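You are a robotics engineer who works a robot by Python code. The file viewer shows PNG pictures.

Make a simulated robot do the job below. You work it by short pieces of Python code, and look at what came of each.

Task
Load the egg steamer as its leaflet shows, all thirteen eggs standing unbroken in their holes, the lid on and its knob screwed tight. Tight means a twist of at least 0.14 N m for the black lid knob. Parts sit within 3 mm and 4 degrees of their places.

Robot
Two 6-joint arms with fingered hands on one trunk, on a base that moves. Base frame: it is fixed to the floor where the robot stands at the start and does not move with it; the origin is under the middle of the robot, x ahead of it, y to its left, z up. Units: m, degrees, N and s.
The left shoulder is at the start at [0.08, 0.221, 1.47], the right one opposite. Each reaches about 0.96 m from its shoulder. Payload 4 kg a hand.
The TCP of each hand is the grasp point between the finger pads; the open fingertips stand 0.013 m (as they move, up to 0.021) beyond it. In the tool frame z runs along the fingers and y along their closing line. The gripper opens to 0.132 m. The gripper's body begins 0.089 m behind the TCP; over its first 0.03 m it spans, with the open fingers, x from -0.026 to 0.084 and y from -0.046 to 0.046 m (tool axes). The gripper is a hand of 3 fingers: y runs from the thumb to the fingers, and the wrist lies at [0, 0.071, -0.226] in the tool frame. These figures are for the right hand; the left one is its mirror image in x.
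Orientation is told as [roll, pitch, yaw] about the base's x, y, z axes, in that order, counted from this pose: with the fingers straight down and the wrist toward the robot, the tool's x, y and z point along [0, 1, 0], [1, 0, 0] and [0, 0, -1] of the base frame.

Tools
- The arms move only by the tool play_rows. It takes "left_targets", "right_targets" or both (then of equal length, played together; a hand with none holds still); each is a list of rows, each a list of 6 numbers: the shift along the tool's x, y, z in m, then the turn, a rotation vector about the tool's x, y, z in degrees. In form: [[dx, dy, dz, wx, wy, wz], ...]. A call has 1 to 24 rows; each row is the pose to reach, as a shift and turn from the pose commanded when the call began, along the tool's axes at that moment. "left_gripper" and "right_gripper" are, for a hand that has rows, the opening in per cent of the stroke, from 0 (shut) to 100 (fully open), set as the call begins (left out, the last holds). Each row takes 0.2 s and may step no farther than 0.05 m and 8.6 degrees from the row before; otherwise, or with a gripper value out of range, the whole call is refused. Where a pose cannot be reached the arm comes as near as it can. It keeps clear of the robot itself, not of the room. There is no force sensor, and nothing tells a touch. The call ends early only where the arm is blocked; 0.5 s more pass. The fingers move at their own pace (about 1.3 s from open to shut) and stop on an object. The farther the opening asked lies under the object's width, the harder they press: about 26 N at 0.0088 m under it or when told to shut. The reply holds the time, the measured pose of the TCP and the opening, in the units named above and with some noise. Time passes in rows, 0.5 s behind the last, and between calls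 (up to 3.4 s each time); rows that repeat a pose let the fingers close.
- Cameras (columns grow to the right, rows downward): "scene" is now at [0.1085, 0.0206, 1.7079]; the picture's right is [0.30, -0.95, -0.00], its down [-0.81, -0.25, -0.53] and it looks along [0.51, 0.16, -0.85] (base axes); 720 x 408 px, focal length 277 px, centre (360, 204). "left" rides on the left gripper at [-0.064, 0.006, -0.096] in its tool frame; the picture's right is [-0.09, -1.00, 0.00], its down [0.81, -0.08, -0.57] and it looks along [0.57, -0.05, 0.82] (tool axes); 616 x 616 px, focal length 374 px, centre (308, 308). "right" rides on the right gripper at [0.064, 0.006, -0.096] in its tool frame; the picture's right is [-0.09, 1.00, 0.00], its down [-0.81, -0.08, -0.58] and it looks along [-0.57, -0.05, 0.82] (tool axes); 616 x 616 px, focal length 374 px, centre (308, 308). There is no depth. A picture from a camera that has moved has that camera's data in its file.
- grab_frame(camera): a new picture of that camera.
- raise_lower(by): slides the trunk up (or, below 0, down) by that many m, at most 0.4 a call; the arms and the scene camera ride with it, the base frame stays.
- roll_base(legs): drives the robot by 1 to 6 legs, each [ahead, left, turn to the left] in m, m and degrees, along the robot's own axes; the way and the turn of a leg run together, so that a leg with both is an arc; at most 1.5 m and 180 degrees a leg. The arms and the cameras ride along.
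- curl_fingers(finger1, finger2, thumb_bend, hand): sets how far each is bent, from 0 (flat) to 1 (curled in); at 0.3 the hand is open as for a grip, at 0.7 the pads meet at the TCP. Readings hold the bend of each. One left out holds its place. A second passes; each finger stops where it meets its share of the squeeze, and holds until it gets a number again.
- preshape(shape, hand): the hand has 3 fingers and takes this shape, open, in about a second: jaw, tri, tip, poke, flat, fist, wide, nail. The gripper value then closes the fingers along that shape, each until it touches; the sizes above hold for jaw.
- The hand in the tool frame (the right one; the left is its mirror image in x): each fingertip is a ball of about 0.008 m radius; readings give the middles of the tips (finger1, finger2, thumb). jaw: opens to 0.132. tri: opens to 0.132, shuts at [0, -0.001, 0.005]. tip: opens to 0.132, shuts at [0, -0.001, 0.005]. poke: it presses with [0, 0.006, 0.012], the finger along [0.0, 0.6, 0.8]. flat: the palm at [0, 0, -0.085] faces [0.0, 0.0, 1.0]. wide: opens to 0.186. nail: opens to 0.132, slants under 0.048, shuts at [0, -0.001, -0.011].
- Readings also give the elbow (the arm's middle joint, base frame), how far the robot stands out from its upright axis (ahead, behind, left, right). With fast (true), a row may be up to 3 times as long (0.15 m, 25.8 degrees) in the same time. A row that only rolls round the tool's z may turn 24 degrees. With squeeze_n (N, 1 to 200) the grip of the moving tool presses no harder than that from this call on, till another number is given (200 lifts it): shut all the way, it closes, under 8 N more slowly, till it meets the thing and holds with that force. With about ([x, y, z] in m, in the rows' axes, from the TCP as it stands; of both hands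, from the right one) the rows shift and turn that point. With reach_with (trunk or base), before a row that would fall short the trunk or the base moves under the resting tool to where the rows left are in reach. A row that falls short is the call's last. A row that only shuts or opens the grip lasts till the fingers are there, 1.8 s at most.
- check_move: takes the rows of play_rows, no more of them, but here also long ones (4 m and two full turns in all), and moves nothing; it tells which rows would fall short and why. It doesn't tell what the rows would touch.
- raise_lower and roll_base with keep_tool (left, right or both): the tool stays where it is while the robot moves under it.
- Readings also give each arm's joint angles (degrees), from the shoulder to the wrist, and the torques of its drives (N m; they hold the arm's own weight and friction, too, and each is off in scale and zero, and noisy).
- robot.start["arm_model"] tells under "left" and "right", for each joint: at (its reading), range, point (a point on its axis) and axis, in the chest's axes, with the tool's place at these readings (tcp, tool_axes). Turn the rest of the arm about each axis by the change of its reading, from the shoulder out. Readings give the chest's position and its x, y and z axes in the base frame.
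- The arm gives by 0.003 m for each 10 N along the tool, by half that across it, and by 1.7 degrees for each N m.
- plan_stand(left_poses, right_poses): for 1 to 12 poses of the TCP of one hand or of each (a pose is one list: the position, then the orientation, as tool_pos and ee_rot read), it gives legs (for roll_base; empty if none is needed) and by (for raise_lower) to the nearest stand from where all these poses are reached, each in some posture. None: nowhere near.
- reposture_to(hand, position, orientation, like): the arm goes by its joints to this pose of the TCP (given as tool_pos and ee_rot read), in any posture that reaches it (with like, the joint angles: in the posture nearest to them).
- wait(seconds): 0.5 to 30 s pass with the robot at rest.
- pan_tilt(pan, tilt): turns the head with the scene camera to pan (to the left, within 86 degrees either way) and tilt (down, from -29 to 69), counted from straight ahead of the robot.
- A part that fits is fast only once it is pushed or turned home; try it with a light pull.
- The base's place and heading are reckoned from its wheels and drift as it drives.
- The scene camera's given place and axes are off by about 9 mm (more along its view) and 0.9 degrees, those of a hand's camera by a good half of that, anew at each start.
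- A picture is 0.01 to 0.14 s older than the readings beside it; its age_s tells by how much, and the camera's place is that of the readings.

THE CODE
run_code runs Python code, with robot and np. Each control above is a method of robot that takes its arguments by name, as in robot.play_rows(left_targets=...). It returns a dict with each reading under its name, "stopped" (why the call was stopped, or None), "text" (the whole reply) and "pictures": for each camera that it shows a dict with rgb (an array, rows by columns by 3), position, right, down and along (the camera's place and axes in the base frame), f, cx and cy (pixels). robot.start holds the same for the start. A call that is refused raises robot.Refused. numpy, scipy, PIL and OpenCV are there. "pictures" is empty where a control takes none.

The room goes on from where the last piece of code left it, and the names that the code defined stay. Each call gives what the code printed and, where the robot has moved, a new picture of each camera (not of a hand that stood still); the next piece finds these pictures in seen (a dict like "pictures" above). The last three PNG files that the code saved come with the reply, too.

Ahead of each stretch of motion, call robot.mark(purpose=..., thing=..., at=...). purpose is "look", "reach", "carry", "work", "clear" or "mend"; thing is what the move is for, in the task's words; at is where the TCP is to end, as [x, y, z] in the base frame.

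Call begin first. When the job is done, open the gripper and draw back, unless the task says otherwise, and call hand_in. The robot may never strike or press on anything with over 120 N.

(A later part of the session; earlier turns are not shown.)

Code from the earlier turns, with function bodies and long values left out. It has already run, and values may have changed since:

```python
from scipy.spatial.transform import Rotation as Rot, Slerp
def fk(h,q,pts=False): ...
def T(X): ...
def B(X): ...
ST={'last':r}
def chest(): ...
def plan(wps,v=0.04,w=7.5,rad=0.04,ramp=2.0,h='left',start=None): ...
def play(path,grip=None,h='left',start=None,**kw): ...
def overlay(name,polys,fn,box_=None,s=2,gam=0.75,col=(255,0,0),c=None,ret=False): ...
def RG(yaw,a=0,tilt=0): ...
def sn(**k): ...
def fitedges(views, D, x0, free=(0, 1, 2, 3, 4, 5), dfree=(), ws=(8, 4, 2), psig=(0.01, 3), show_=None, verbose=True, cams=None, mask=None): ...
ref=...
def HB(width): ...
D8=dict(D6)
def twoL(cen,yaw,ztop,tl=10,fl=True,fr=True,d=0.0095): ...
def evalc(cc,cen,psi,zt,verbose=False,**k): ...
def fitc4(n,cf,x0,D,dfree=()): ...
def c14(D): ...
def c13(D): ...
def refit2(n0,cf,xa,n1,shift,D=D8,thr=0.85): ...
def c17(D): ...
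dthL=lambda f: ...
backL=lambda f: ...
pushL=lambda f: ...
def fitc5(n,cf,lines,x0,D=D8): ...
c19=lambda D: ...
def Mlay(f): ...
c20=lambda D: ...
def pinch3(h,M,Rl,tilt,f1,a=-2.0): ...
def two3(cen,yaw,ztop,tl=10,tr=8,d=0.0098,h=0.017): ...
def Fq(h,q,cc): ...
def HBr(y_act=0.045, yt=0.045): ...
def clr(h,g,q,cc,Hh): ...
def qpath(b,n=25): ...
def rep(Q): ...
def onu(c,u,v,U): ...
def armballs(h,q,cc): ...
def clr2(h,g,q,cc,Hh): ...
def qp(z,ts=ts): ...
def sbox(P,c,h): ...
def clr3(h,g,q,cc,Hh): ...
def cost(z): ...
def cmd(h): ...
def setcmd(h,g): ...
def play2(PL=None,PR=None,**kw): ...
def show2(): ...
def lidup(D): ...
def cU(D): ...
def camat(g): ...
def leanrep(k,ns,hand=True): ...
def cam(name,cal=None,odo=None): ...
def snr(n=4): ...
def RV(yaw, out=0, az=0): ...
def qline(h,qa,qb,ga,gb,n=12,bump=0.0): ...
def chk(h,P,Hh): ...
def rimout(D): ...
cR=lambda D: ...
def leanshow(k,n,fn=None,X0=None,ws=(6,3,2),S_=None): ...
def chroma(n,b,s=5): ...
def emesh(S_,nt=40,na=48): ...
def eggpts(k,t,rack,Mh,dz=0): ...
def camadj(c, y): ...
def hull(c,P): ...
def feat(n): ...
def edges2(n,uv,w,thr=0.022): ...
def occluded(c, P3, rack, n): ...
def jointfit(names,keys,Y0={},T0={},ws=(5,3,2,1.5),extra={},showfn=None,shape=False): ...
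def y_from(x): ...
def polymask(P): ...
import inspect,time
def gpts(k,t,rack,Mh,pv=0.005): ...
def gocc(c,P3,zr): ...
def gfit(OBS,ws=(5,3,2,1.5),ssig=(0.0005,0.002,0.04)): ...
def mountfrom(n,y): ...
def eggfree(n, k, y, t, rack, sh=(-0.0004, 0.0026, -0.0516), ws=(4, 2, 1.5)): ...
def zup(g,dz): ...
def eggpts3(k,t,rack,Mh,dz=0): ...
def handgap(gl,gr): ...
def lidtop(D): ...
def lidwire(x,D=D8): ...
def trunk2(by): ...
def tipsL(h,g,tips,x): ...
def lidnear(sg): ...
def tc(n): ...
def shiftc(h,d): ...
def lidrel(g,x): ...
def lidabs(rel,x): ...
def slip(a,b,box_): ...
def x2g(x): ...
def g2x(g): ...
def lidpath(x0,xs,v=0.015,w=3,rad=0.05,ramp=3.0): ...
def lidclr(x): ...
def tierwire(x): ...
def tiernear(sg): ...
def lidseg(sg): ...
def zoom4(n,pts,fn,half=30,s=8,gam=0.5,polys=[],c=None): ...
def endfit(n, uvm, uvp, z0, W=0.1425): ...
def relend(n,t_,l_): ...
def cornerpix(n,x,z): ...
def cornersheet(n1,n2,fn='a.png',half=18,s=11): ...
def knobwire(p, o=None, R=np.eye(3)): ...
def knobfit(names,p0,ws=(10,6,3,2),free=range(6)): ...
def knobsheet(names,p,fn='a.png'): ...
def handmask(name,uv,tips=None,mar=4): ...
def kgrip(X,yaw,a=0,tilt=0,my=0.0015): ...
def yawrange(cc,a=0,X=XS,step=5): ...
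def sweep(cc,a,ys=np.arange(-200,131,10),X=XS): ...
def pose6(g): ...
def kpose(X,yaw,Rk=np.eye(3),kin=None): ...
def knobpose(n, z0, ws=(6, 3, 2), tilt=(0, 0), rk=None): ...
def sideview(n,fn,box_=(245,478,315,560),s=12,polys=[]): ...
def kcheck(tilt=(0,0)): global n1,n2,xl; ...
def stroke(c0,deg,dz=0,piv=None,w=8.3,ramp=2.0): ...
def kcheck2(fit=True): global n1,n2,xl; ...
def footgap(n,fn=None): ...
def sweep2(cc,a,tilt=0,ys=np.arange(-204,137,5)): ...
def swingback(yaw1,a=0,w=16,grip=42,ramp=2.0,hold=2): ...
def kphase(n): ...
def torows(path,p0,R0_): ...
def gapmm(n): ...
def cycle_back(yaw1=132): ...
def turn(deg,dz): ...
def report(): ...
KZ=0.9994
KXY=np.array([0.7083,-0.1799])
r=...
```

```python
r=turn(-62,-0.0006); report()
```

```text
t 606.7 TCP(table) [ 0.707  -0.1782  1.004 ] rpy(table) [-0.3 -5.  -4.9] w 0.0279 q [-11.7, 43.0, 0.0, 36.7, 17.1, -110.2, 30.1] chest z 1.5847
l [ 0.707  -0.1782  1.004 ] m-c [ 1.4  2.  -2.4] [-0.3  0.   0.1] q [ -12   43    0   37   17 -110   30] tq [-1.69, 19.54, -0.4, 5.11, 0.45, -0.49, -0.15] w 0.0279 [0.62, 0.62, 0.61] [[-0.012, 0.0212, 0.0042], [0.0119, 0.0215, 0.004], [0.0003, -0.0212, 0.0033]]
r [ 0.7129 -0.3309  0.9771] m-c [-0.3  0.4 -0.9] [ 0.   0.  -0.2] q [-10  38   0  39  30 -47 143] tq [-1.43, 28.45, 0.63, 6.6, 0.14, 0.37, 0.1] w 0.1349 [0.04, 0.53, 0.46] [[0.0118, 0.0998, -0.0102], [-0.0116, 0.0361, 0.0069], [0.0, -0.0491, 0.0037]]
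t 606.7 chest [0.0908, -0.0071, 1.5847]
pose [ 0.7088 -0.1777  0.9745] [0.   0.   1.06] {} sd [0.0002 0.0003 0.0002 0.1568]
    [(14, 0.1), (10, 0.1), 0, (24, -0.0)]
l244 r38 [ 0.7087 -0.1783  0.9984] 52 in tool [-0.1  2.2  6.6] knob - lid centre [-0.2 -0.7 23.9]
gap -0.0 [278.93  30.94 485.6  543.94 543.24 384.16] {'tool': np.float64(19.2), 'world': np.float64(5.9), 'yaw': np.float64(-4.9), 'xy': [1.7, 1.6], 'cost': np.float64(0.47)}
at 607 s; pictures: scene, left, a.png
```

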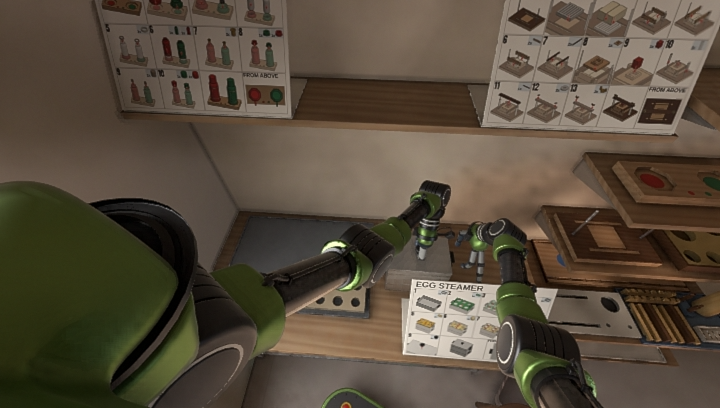

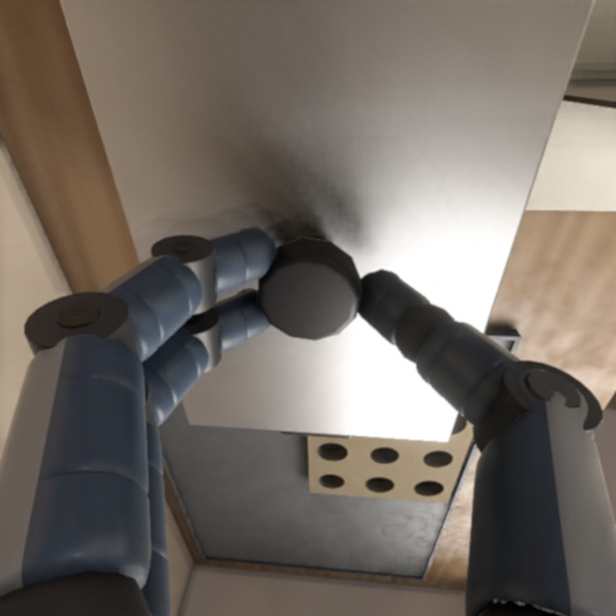

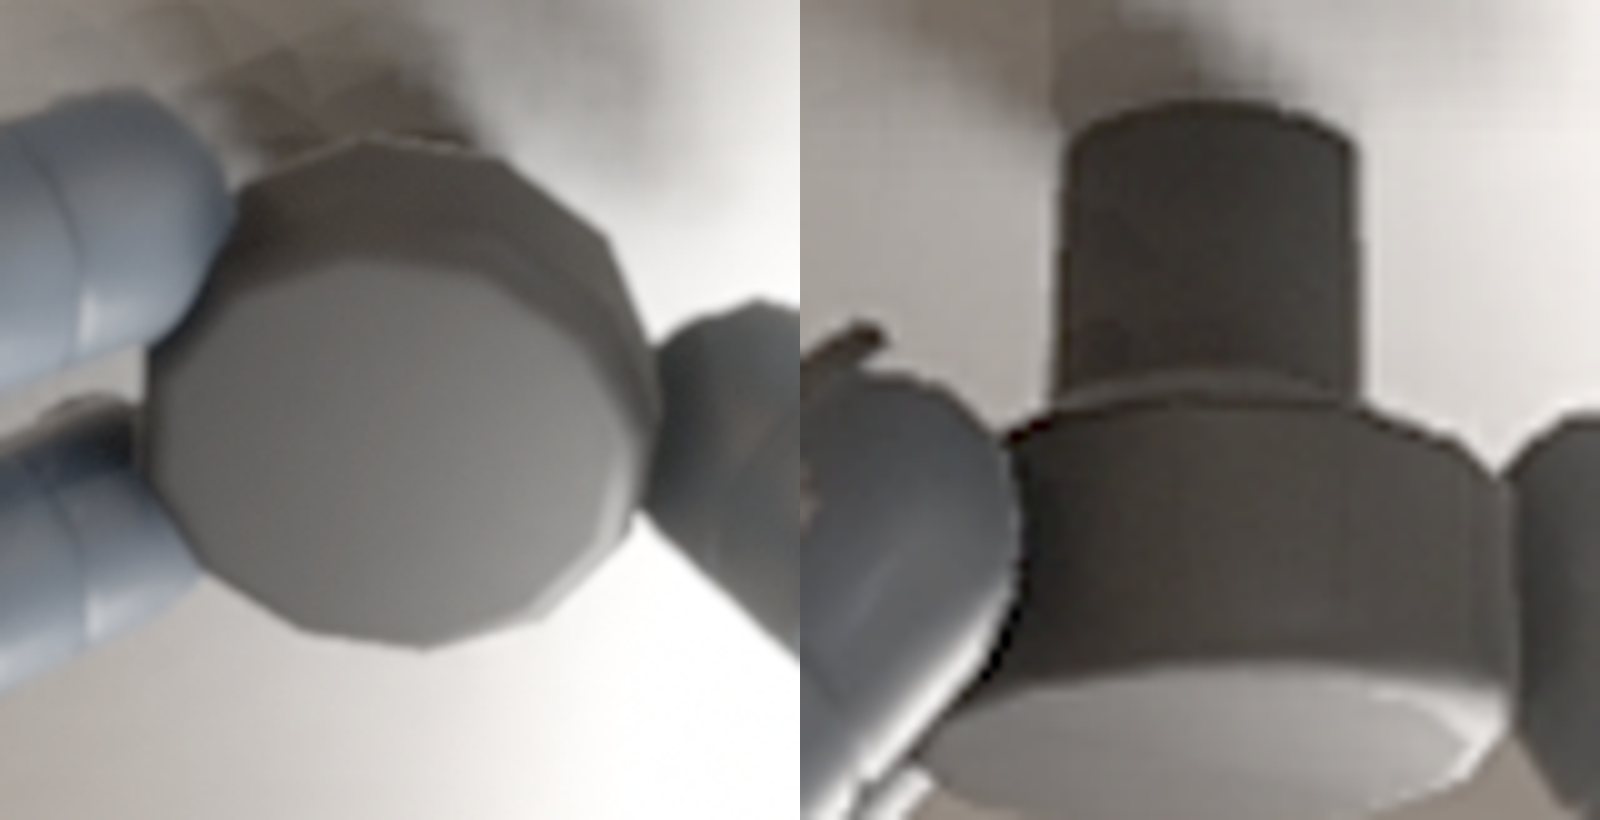

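```python
r=turn(-45,-0.0003); report()
```

```text
t 608.8 TCP(table) [ 0.7057 -0.1773  1.004 ] rpy(table) [  0.   -5.2 -49.9] w 0.0279 q [-15.2, 44.7, 0.0, 33.5, -8.0, -112.0, -13.5] chest z 1.5847
l [ 0.7057 -0.1773  1.004 ] m-c [-0.4  0.8 -2.1] [-0.2 -0.1  0.1] q [ -15   45    0   34   -8 -112  -14] tq [-1.82, 19.15, -0.46, 4.39, 0.28, -0.43, -0.13] w 0.0279 [0.62, 0.62, 0.61] [[-0.012, 0.0212, 0.0042], [0.0119, 0.0215, 0.004], [0.0003, -0.0212, 0.0033]]
r [ 0.7128 -0.3313  0.9771] m-c [-0.3  0.1 -0.9] [ 0.   0.  -0.2] q [-10  38   0  39  30 -47 143] tq [-1.41, 28.49, 0.64, 6.87, 0.1, 0.35, 0.09] w 0.1349 [0.04, 0.53, 0.46] [[0.0118, 0.0998, -0.0102], [-0.0116, 0.0361, 0.0069], [0.0, -0.0491, 0.0037]]
t 608.8 chest [0.0909, -0.0075, 1.5847]
pose [ 0.7081 -0.1787  0.975 ] [0.   0.   1.24] {} sd [0.0001 0.0002 0.0001 0.0779]
    [(14, 0.0), (15, 0.0), (1, -0.2), (14, -0.1)]
l245 r39 [ 0.7081 -0.1793  0.9987] 52 in tool [0.  2.2 6.7] knob - lid centre [-0.  -0.7 23.7]
gap -0.44 [278.81  30.77 485.69 544.01 544.29 384.76] {'tool': np.float64(19.6), 'world': np.float64(20.5), 'yaw': np.float64(-49.9), 'xy': [1.6, 1.7], 'cost': np.float64(0.19)}
at 609 s; pictures: scene, left, a.png
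```

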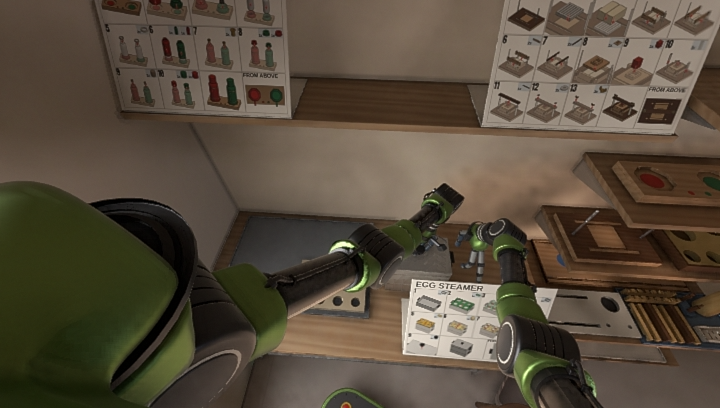

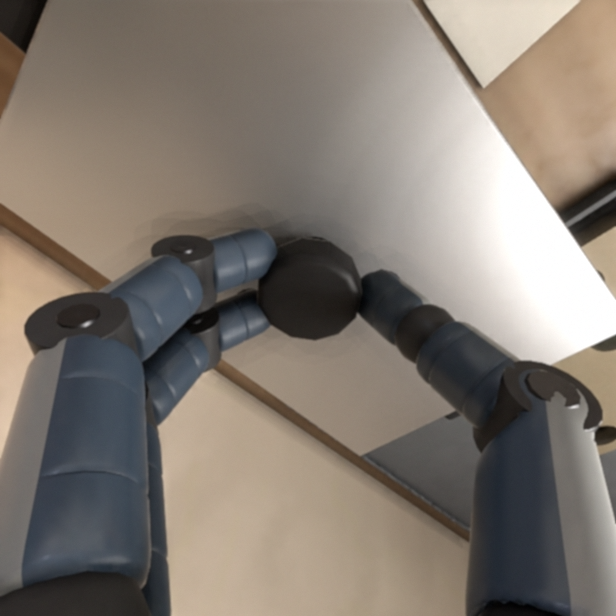

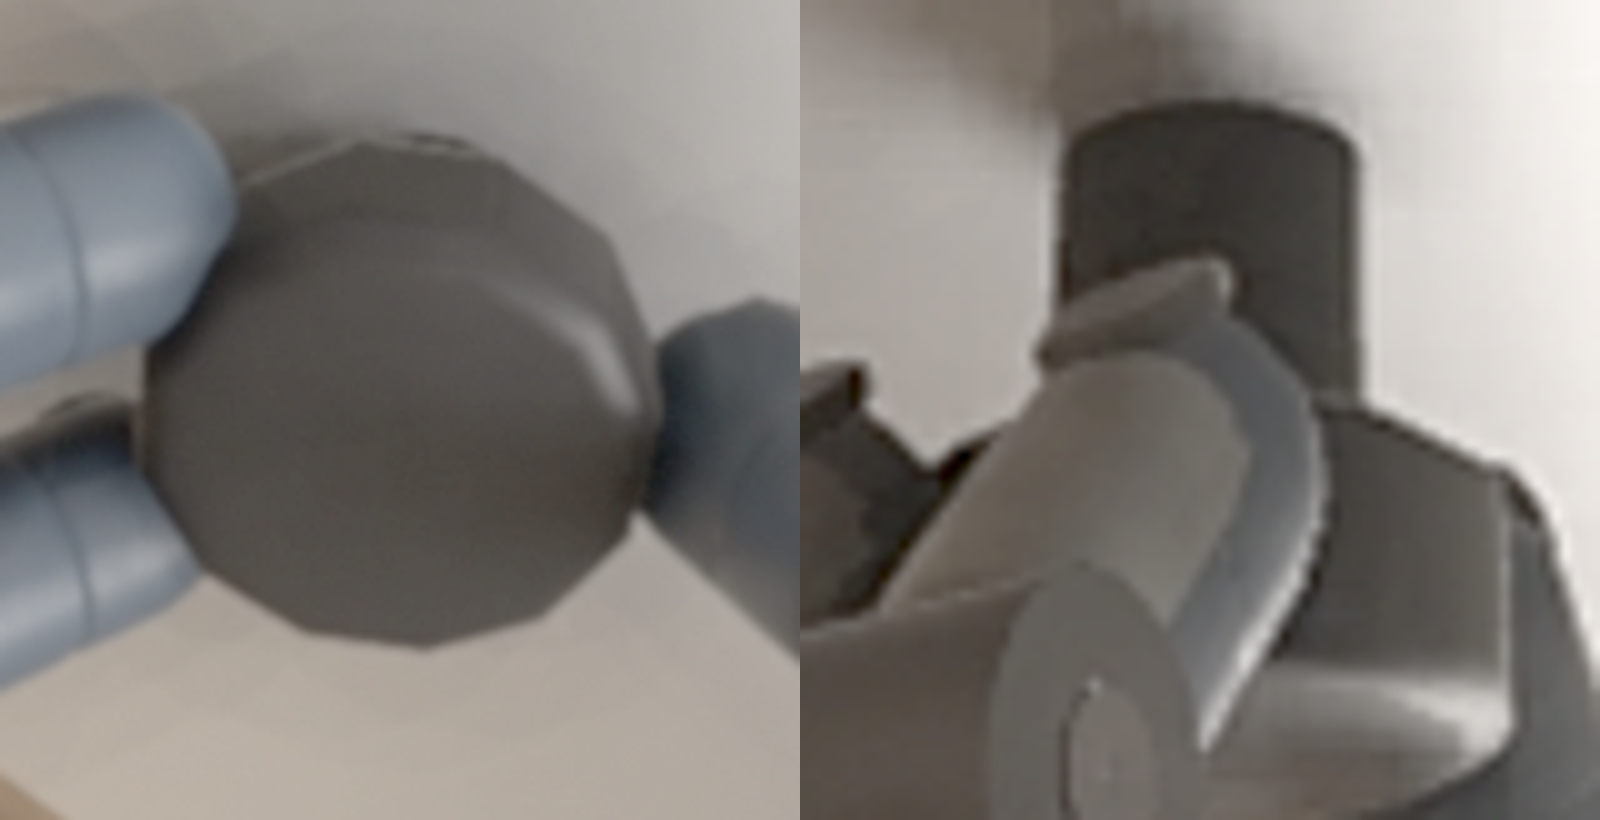

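```python
r=turn(-75,-0.0003); report()
```

```text
t 611.7 TCP(table) [ 0.7113 -0.1777  1.0057] rpy(table) [   0.    -5.  -124.9] w 0.0269 q [-18.8, 32.8, 0.0, 55.0, -34.8, -91.3, -83.9] chest z 1.585
l [ 0.7113 -0.1777  1.0057] m-c [ 1.9 -0.3 -0.1] [ 0.  -0.   0.1] q [-19  33   0  55 -35 -91 -84] tq [0.41, 14.03, -0.33, 4.33, -0.56, -1.12, -0.71] w 0.0269 [0.61, 0.63, 0.62] [[-0.0122, 0.0231, 0.0066], [0.0121, 0.0186, 0.0059], [-0.0002, -0.0209, 0.0034]]
r [ 0.7137 -0.3328  0.9765] m-c [ 0.5 -1.4 -1.5] [ 0.1  0.1 -0.2] q [-10  38   0  39  30 -47 143] tq [-1.51, 29.27, 0.61, 7.03, 0.1, 0.38, 0.09] w 0.1349 [0.04, 0.53, 0.46] [[0.0118, 0.0998, -0.0102], [-0.0116, 0.0361, 0.0069], [0.0, -0.0491, 0.0037]]
t 611.7 chest [0.0919, -0.0077, 1.585]
pose [ 0.707  -0.1806  0.9745] [0.   0.   1.27] {} sd [0.0001 0.0003 0.0001 0.0741]
    [(14, 0.1), (18, 0.0), (6, 0.0), 0]
l246 r40 [ 0.7102 -0.18    0.9983] 22 in tool [0.5 1.1 7.9] knob - lid centre [ 3.2  0.6 23.9]
gap -0.26 [280.44  30.34 486.87 544.81 544.33 387.24] {'tool': np.float64(17.5), 'world': np.float64(7.6), 'yaw': np.float64(-124.9), 'xy': [-2.3, 2.6], 'cost': np.float64(0.16)}
at 612 s; pictures: scene, left, a.png
```

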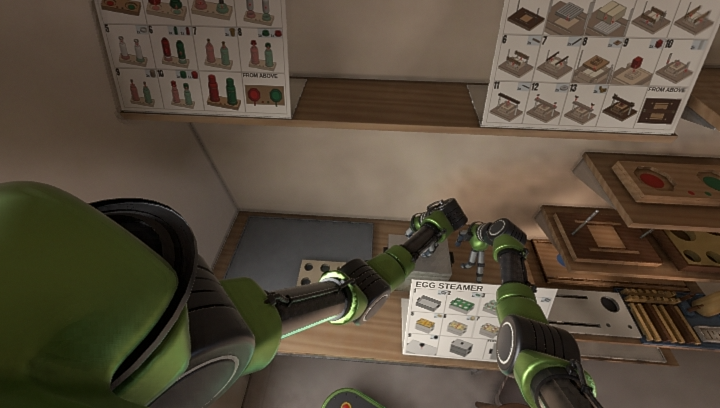

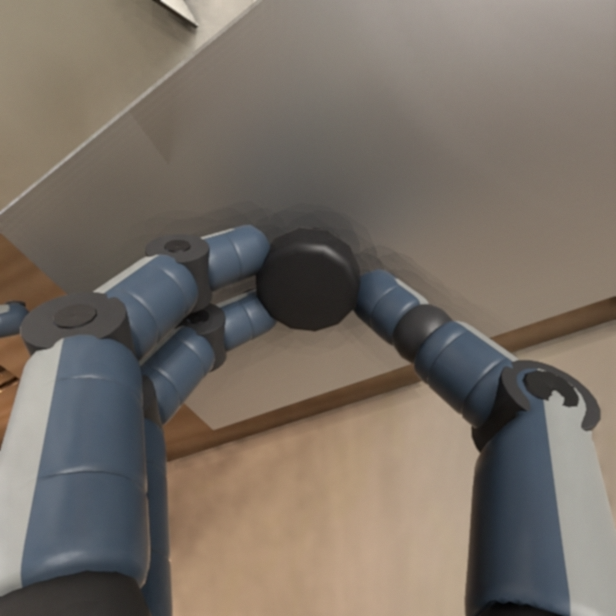

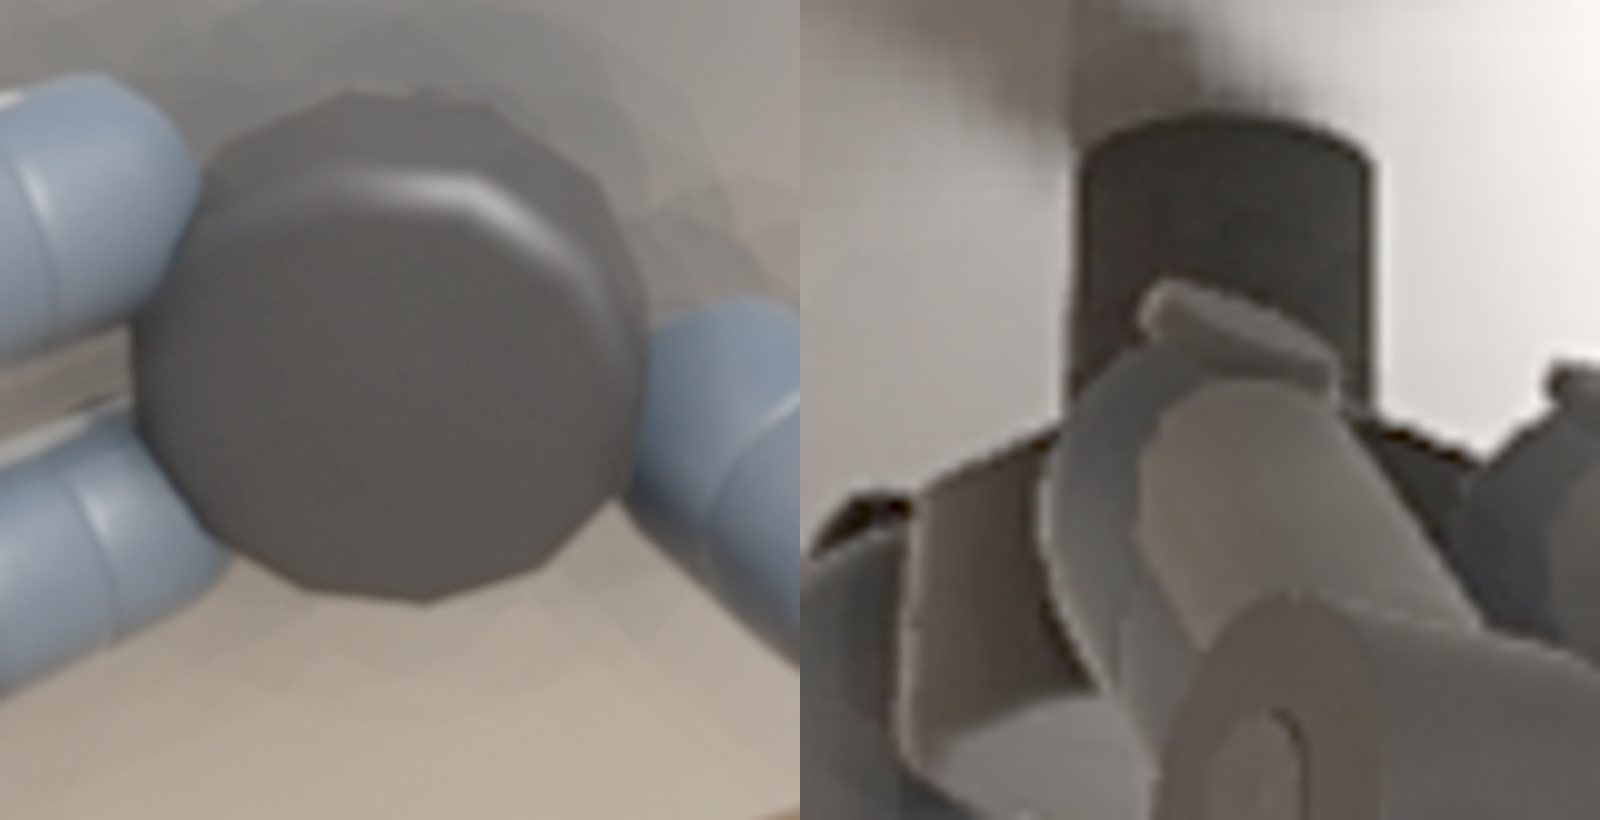

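```python
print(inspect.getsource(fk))
def jac(q,X):
    # columns for the six moving joints: motion of point X (table frame) and turn, per rad
    c,Rc=chest(); p0,R0_=fk('left',q)[:2]; loc=R0_.T@(Rc.T@(B(X)-c)-p0); J=[]
    for i in(0,1,3,4,5,6):
        q2=np.array(q,float); q2[i]+=0.05; p1,R1=fk('left',q2)[:2]
        J.append(np.r_[T(Rc@((p1+R1@loc)-(p0+R0_@loc))),T(Rc@Rot.from_matrix(R1@R0_.T).as_rotvec())]/np.radians(0.05))
    return np.array(J).T
q=np.array(ST['last']['left_joint angles'],float); J=jac(q,np.array([0.7077,-0.179,0.9985]))
tq=np.array([robot.grab_frame(camera='left')['left_joint torques'] for i in range(4)]); print(tq)
ref=np.array([-0.67,16.57,-0.11,5.96,-0.19,-0.46,-0.29])+[0,0.3,0,-0.1,0,-0.05,0]
for nm,rf in(('vs free turning',ref),('vs open hand',np.array([-0.9,17.5,0,6.3,-0.3,-0.0,0.0]))):
    d=(tq.mean(0)-rf)[[0,1,3,4,5,6]]; print(nm,np.linalg.solve(J.T,d).round(2))
print(np.linalg.inv(J.T)[5].round(2))
```

```text
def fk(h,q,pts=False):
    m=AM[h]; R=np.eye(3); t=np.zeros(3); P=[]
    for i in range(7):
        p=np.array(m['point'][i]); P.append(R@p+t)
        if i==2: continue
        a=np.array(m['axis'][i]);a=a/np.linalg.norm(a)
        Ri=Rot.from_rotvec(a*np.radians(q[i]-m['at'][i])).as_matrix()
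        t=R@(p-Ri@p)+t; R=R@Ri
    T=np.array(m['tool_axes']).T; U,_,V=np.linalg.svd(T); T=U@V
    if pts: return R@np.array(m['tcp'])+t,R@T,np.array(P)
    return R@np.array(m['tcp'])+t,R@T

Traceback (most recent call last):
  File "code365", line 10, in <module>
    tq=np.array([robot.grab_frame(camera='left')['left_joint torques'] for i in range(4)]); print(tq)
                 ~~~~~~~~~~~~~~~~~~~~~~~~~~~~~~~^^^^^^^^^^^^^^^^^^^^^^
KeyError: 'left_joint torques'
at 612 s; pictures: none, as the robot has not moved
```

```python
tq=np.array(ST['last']['left_joint torques']); ref=np.array([-0.67,16.57,-0.11,5.96,-0.19,-0.46,-0.29])+[0,0.3,0,-0.1,0,-0.05,0]
for nm,rf in(('vs free turning',ref),('vs open hand',np.array([-0.9,17.5,0,6.3,-0.3,-0.0,0.0]))):
    d=(tq-rf)[[0,1,3,4,5,6]]; print(nm,'force, twist that the hand exerts',np.linalg.solve(J.T,d).round(2))
print(np.linalg.inv(J.T)[5].round(2))
```

```text
vs free turning force, twist that the hand exerts [-1.    3.38 -1.86  0.02  0.03 -0.15]
vs open hand force, twist that the hand exerts [-1.65  4.33 -1.28  0.07  0.4  -0.15]
[ 0.    0.18 -0.3   0.06 -0.47  0.89]
at 612 s; pictures: none, as the robot has not moved
```

```python
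c0=ST['cmd']; g=(c0[0]+B([0,0,-0.0003]),c0[1])
robot.mark(purpose='work',thing='black lid knob',at=g[0].tolist())
r=play([g]*3,33,start=c0); tq_open=np.array(r['left_joint torques']); n1=sn(free=False); print('open',kphase(n1),tq_open)
r=play([g],0,start=g,squeeze_n=15); report(); tq_grip=np.array(ST['last']['left_joint torques'])
```

```text
t 613.3 TCP(table) [ 0.7078 -0.1765  1.0048] rpy(table) [  -0.2   -5.2 -125. ] w 0.0451 q [-18.8, 32.6, 0.0, 55.1, -34.8, -91.3, -84.0] chest z 1.5857
open {'tool': np.float64(17.3), 'world': np.float64(7.7), 'yaw': np.float64(-125.0), 'xy': [2.2, 3.0], 'cost': np.float64(0.21)} [-0.6  17.8  -0.62  6.09 -0.36 -0.06  0.  ]
t 614.9 TCP(table) [ 0.7076 -0.1769  1.0045] rpy(table) [  -0.2   -5.2 -125. ] w 0.0278 q [-18.8, 32.6, 0.0, 55.1, -34.8, -91.3, -84.0] chest z 1.5857
l [ 0.7076 -0.1769  1.0045] m-c [-1.8  0.6 -1. ] [-0.   0.3 -0. ] q [-19  33   0  55 -35 -91 -84] tq [-0.29, 18.16, -0.35, 6.1, -0.54, -0.06, 0.0] w 0.0278 [0.62, 0.62, 0.62] [[-0.0121, 0.0208, 0.005], [0.0122, 0.0213, 0.0051], [0.0004, -0.02, 0.0031]]
r [ 0.7129 -0.3327  0.976 ] m-c [-0.3 -1.3 -2. ] [ 0.   0.  -0.2] q [-10  38   0  39  30 -47 143] tq [-1.29, 28.06, 0.77, 7.25, 0.09, 0.3, 0.12] w 0.1349 [0.04, 0.53, 0.46] [[0.0118, 0.0998, -0.0102], [-0.0116, 0.0361, 0.0069], [0.0, -0.0491, 0.0037]]
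t 614.9 chest [0.0919, -0.0087, 1.5857]
pose [ 0.7063 -0.1809  0.9746] [0.   0.   1.27] {} sd [0.0001 0.0003 0.0001 0.0632]
    [(15, 0.0), (18, -0.0), (8, 0.1), 0]
l248 r41 [ 0.7056 -0.1793  0.9991] 46 in tool [-0.   3.2  5.8] knob - lid centre [-0.7  1.6 24.5]
gap 0.34 [279.87  30.69 485.91 544.19 541.99 385.75] {'tool': np.float64(17.3), 'world': np.float64(7.7), 'yaw': np.float64(-125.0), 'xy': [2.4, 2.6], 'cost': np.float64(0.18)}
at 615 s; pictures: scene, a.png
```

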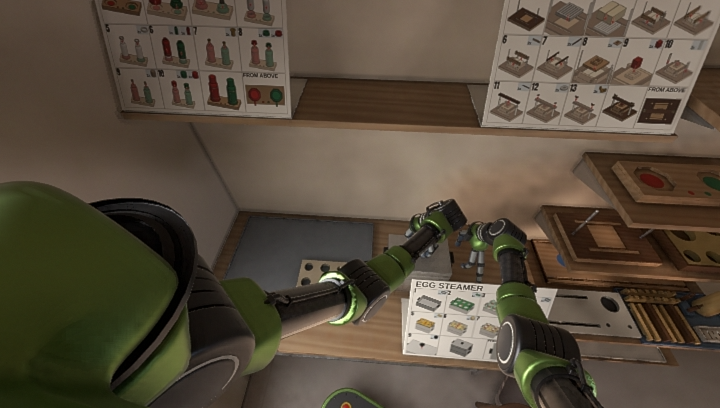

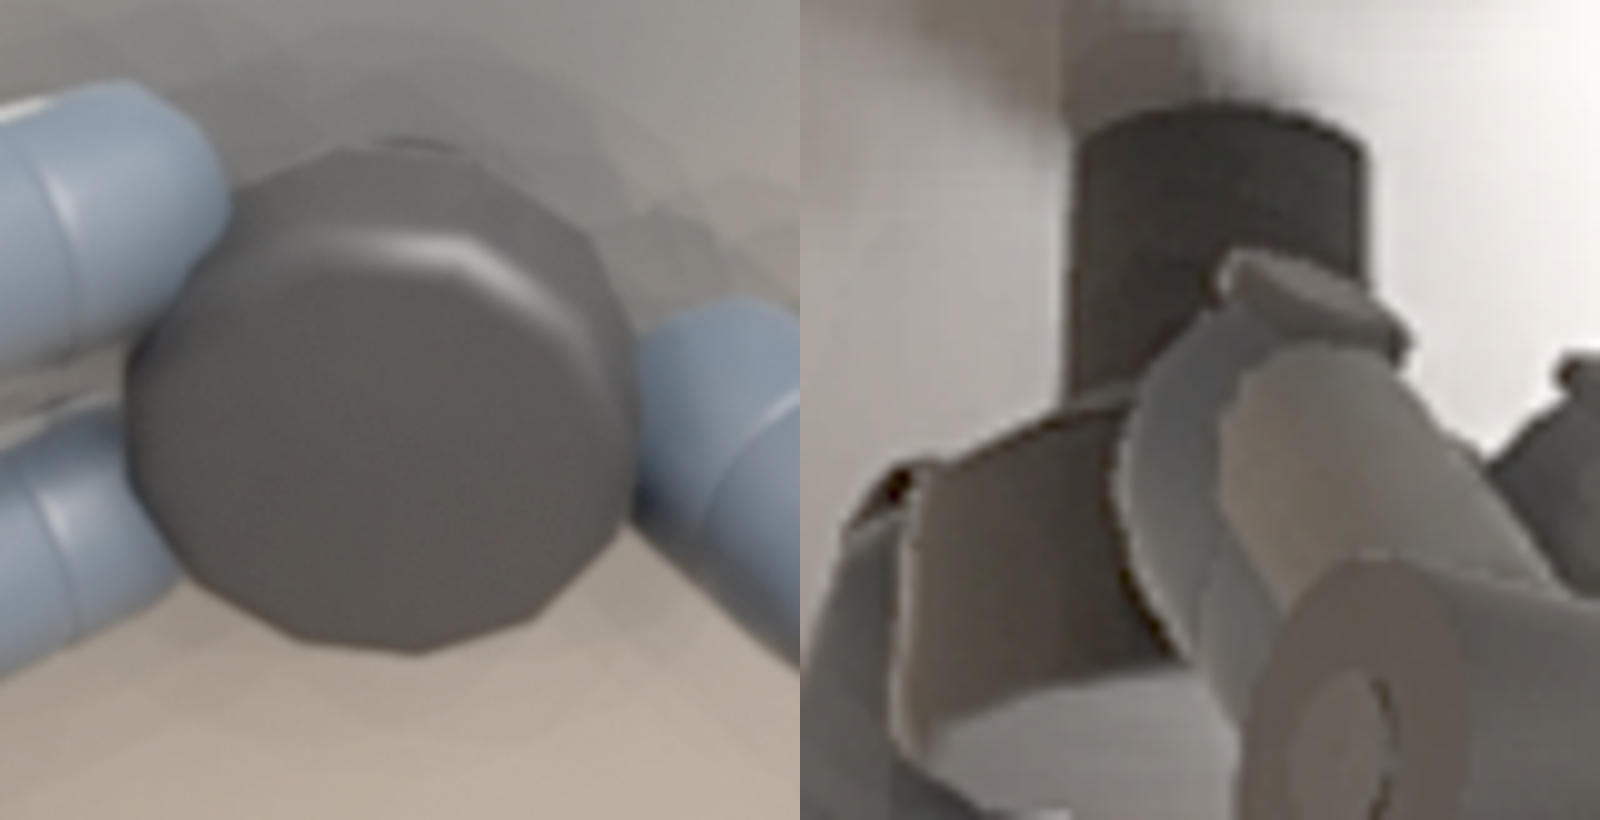

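```python
def tighten(deg,w=3.5):
    c0=ST['cmd']; P=stroke(c0,deg,0,piv=np.r_[KXY,KZ],w=w,ramp=1.5); robot.mark(purpose='work',thing='black lid knob',at=P[-1][0].tolist()); r=play(P,start=c0); report()
    J=jac(np.array(r['left_joint angles'],float),np.array([0.7077,-0.179,0.9985])); d=(np.array(r['left_joint torques'])-(tq_grip+tq_open)/2)[[0,1,3,4,5,6]]; print('force, twist',np.linalg.solve(J.T,d).round(2)); return r
r=tighten(-12)
```

```text
t 616.8 TCP(table) [ 0.711  -0.1761  1.0044] rpy(table) [   0.1   -4.8 -136.7] w 0.0278 q [-18.9, 30.4, 0.0, 58.6, -35.1, -85.6, -94.0] chest z 1.5857
l [ 0.711  -0.1761  1.0044] m-c [ 1.1  1.6 -1.1] [ 0.1 -0.2  0.3] q [-19  30   0  59 -35 -86 -94] tq [-0.47, 17.36, -0.34, 6.22, -0.57, -0.14, -0.35] w 0.0278 [0.62, 0.63, 0.62] [[-0.0121, 0.0208, 0.005], [0.0115, 0.022, 0.0053], [0.0004, -0.02, 0.0031]]
r [ 0.7127 -0.3325  0.976 ] m-c [-0.5 -1.1 -2. ] [ 0.   0.  -0.2] q [-10  38   0  39  30 -47 143] tq [-1.51, 29.27, 0.59, 6.65, 0.15, 0.45, 0.06] w 0.1349 [0.04, 0.53, 0.46] [[0.0118, 0.0998, -0.0102], [-0.0116, 0.0361, 0.0069], [0.0, -0.0491, 0.0037]]
t 616.8 chest [0.0919, -0.0086, 1.5857]
pose [ 0.7074 -0.1795  0.9739] [0.   0.   0.95] {} sd [0.0001 0.0003 0.0001 0.1051]
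    [(15, 0.1), (16, 0.1), (9, -0.1), 0]
l249 r42 [ 0.706  -0.1778  0.9994] 48 in tool [-1.1  3.3  5. ] knob - lid centre [-1.4  1.7 25.5]
gap 0.11 [278.89  30.79 485.57 543.72 542.3  385.35] {'tool': np.float64(11.2), 'world': np.float64(2.2), 'yaw': np.float64(-136.6), 'xy': [2.0, 2.4], 'cost': np.float64(0.21)}
force, twist [-2.5   2.65  1.6  -0.42 -0.41 -0.41]
at 617 s; pictures: scene, left, a.png
```

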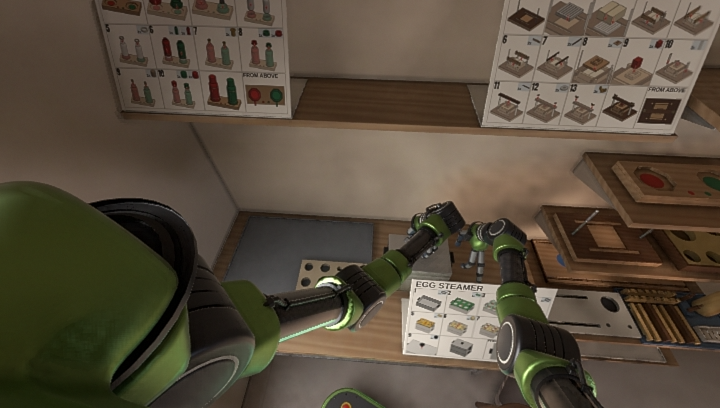

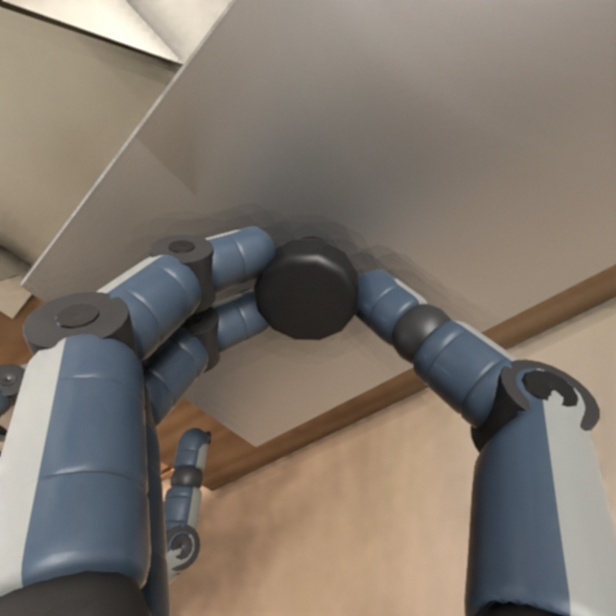

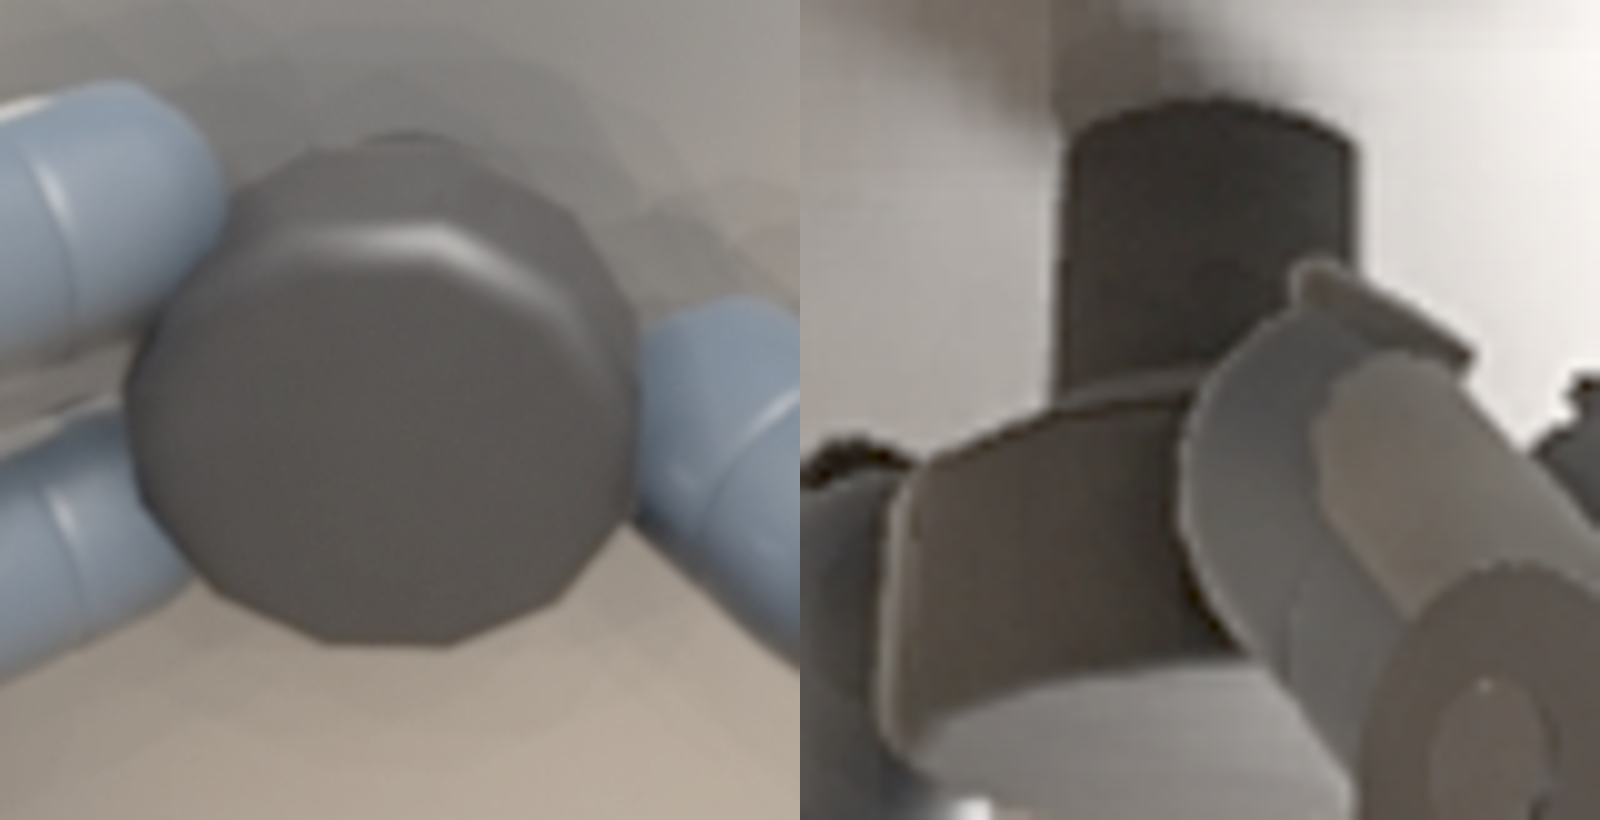

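```python
c0=ST['cmd']; P=[c0]+stroke(c0,-12,0,piv=np.r_[KXY,KZ],w=3.5,ramp=1.5)
robot.mark(purpose='work',thing='black lid knob',at=P[-1][0].tolist())
r=play(P,0,start=c0,squeeze_n=22); report()
J=jac(np.array(r['left_joint angles'],float),np.array([0.7077,-0.179,0.9985])); tq_t=np.array(r['left_joint torques']); d=(tq_t-(tq_grip+tq_open)/2)[[0,1,3,4,5,6]]; print('force, twist',np.linalg.solve(J.T,d).round(2))
```

```text
t 618.3 TCP(table) [ 0.7105 -0.1777  1.0043] rpy(table) [  -0.3   -5.1 -147.8] w 0.0271 q [-18.7, 28.8, 0.0, 61.3, -33.9, -80.4, -104.3] chest z 1.5844
l [ 0.7105 -0.1777  1.0043] m-c [ 0.2  0.4 -1.2] [0.2 0.2 1.2] q [ -19   29    0   61  -34  -80 -104] tq [-1.08, 15.32, -0.32, 5.95, -0.41, -0.29, -0.74] w 0.0271 [0.62, 0.63, 0.62] [[-0.0121, 0.0208, 0.005], [0.0126, 0.0197, 0.0054], [0.0004, -0.02, 0.0031]]
r [ 0.7132 -0.3328  0.9757] m-c [-0.  -1.4 -2.3] [ 0.1  0.1 -0.2] q [-10  38   0  39  30 -47 143] tq [-1.43, 28.41, 0.77, 7.44, 0.08, 0.3, 0.12] w 0.1349 [0.04, 0.53, 0.46] [[0.0118, 0.0998, -0.0102], [-0.0116, 0.0361, 0.0069], [0.0, -0.0491, 0.0037]]
t 618.3 chest [0.0909, -0.0098, 1.5844]
pose [ 0.7075 -0.1804  0.9744] [0.   0.   0.95] {} sd [0.0001 0.0003 0.0001 0.0838]
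    [(12, 0.0), (16, 0.0), (10, 0.0), 0]
l250 r43 [ 0.7065 -0.1784  0.9994] 47 in tool [-1.   3.5  5.6] knob - lid centre [-1.   2.  24.9]
gap -0.17 [279.52  30.33 486.43 544.29 543.81 386.44] {'tool': np.float64(5.7), 'world': np.float64(26.5), 'yaw': np.float64(-147.8), 'xy': [1.5, 2.7], 'cost': np.float64(0.23)}
force, twist [-7.59  6.18  2.44 -1.16 -1.21 -0.96]
at 618 s; pictures: scene, left, a.png
```

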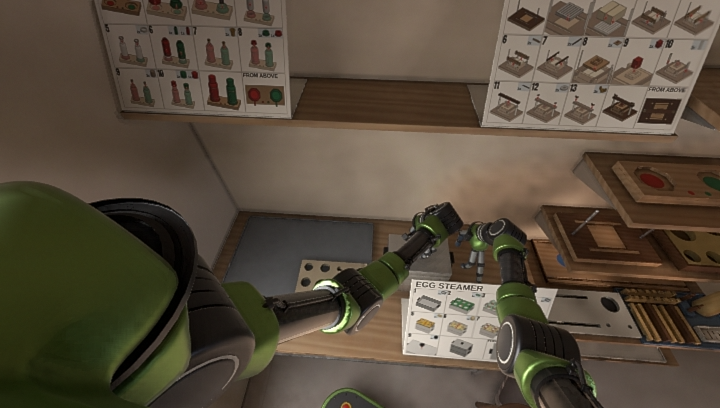

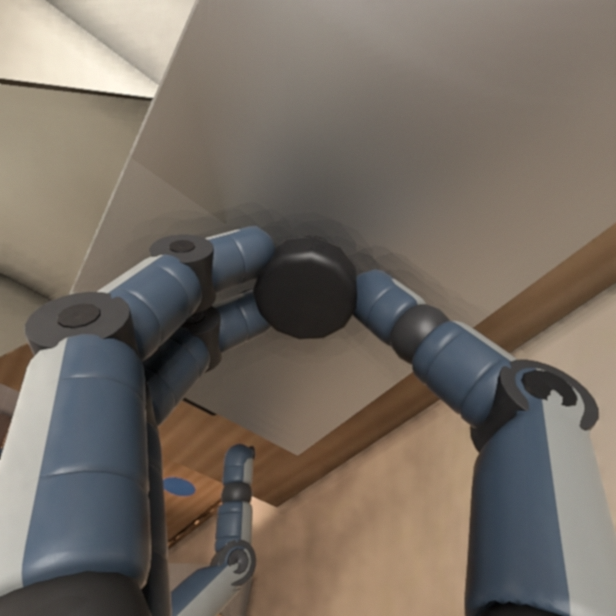

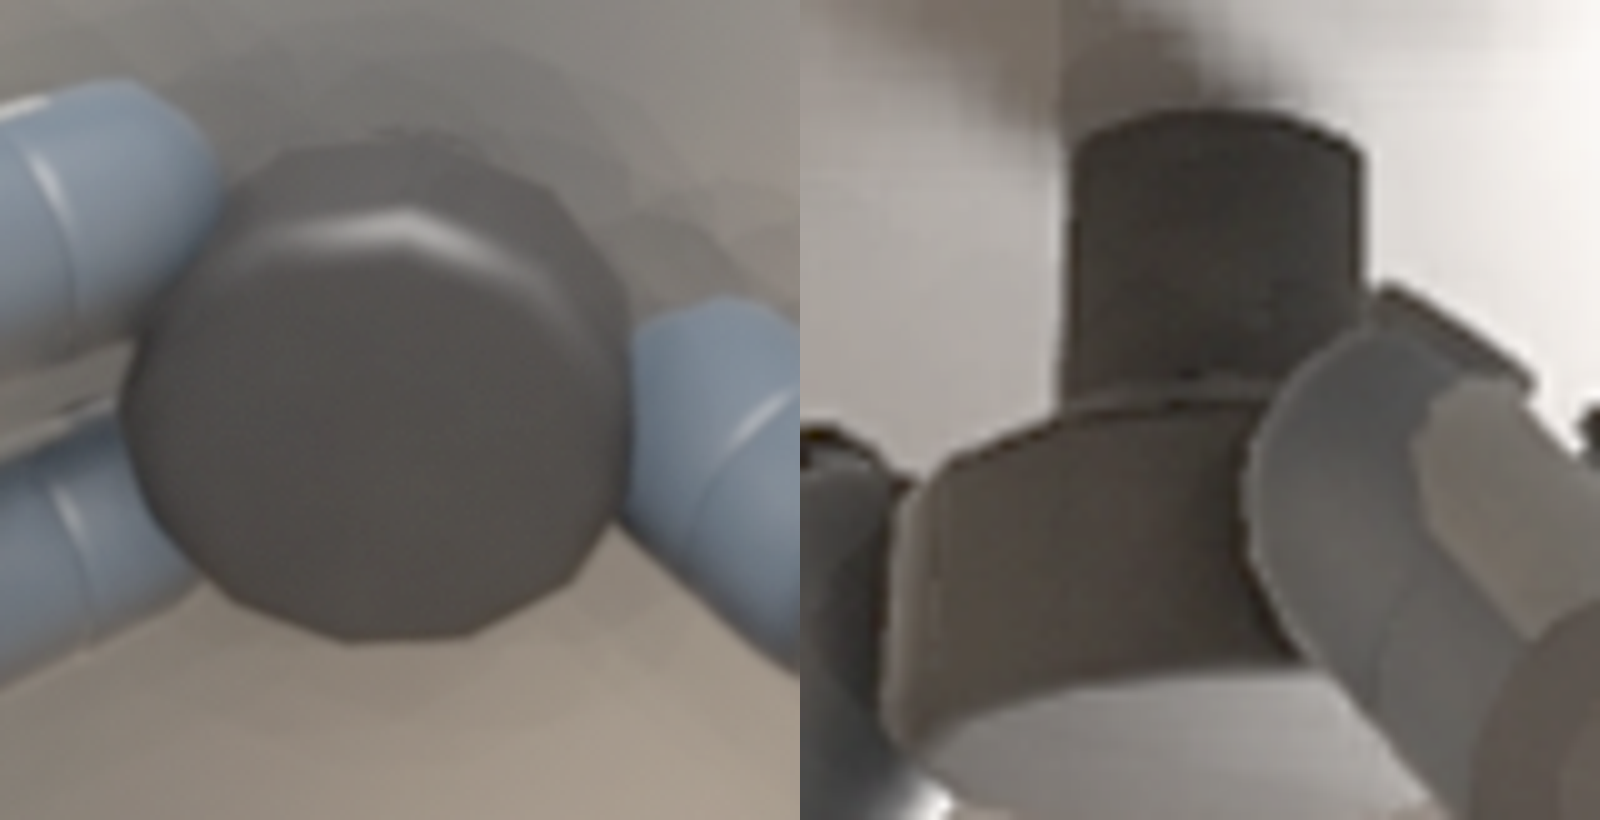

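```python
c0=ST['cmd']; endL=(B([0.655,0.0,1.09]),RG(-160,0,4)); cR=cmd('right'); endR=(cR[0]+B([-0.015,-0.055,0.085]),cR[1])
PL=plan([zup(c0,0.06),endL],0.03,7.5,0.03,2.0,start=c0); PR=plan([(cR[0]+B([0,-0.02,0.012]),cR[1]),endR],0.014,7.5,0.015,2.0,start=cR)
cc=chest(); chk('left',PL,HB(0.13)); HR_=HB(0.13)*[-1,1,1,1]; chk('right',PR,HR_)
print(robot.check_move(left_targets=torows(PL,*c0))['text'][:30],len(PL),len(PR))
robot.mark(purpose='clear',thing='black lid knob',at=endL[0].tolist())
r=play([c0],40,start=c0); n1=sn(free=False); print('let go',kphase(n1),r['left_width'])
r=play2(PL,PR,left_gripper=100,right_gripper=100,squeeze_n=200)
n1=sn(); n2=snr(); print(n1,n2)
def finalfit(n,segs):
    return fitedges([(n,segs)],D8,np.r_[0.7076,-0.1788,0.975,0,0,1.1],free=(0,1,5),ws=(8,4,2))[0]
xl=finalfit(n1,lidtop); xr=finalfit(n2,lidtop)
overlay(n1,[],'a.png',box_=(130,170,470,500),s=4,gam=0.7); overlay(n2,[],'b.png',box_=(130,180,470,510),s=4,gam=0.5)
```

```text
left rows 10 err 0.0 clear (leaflet, steamer, top shelf, side shelves) [0.044 0.035 0.078 0.404] at [4 0 3 0] qmin [ -18.    2.    0.   63.  -33.  -89. -137.] qmax [  -4.   29.    0.  112.  -25.  -81. -107.]
right rows 10 err 0.0 clear (leaflet, steamer, top shelf, side shelves) [0.046 0.013 0.093 0.172] at [9 0 9 9] qmin [ -9.  35.   0.  38.  27. -65. 143.] qmax [ -4.  39.   0.  59.  30. -48. 147.]
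every row is in reach
left fin 10 10
t 619.5 TCP(table) [ 0.709  -0.1766  1.0054] rpy(table) [  -0.2   -5.  -148.8] w 0.0521 q [-18.7, 28.5, 0.0, 61.8, -33.7, -80.0, -105.4] chest z 1.5847
let go {'tool': np.float64(4.5), 'world': np.float64(26.6), 'yaw': np.float64(-148.8), 'xy': [3.2, 2.3], 'cost': np.float64(0.36)} 0.0521
l [0.6542 0.0029 1.0908] m-c [-0.8  2.9  0.8] [-0.1  0.1  0.4] q [  -4    2    0  112  -26  -83 -136] tq [-0.01, 9.02, -0.5, 6.69, -0.17, 0.34, -0.11] w 0.1312 [0.3, 0.3, 0.3] [[-0.0122, 0.0737, 0.0054], [0.0125, 0.0735, 0.0047], [0.0, -0.0749, 0.0041]]
r [ 0.6962 -0.3858  1.0616] m-c [-2.   0.6 -1.4] [ 0.   0.  -0.2] q [ -4  35   0  60  27 -65 147] tq [-1.72, 28.44, 0.57, 7.12, 0.13, 0.51, 0.1] w 0.1314 [0.3, 0.3, 0.3] [[0.0123, 0.075, 0.0048], [-0.012, 0.0733, 0.0044], [0.0007, -0.0746, 0.0036]]
t 622.5 chest [0.0897, -0.0069, 1.5839]
l252 r44
pose [ 0.7036 -0.1795  0.975 ] [0.   0.   2.08] {} sd [0.0001 0.0002 0.1108]
    [(24, -0.1), (11, -0.9), (24, 0.3), (23, 0.2)]
pose [ 0.7054 -0.1782  0.975 ] [0.   0.   0.88] {} sd [0.0002 0.0002 0.1144]
    [(21, 0.5), (24, 1.4), (24, 0.1), (24, 0.3)]
at 623 s; pictures: scene, right, left, a.png, b.png
```

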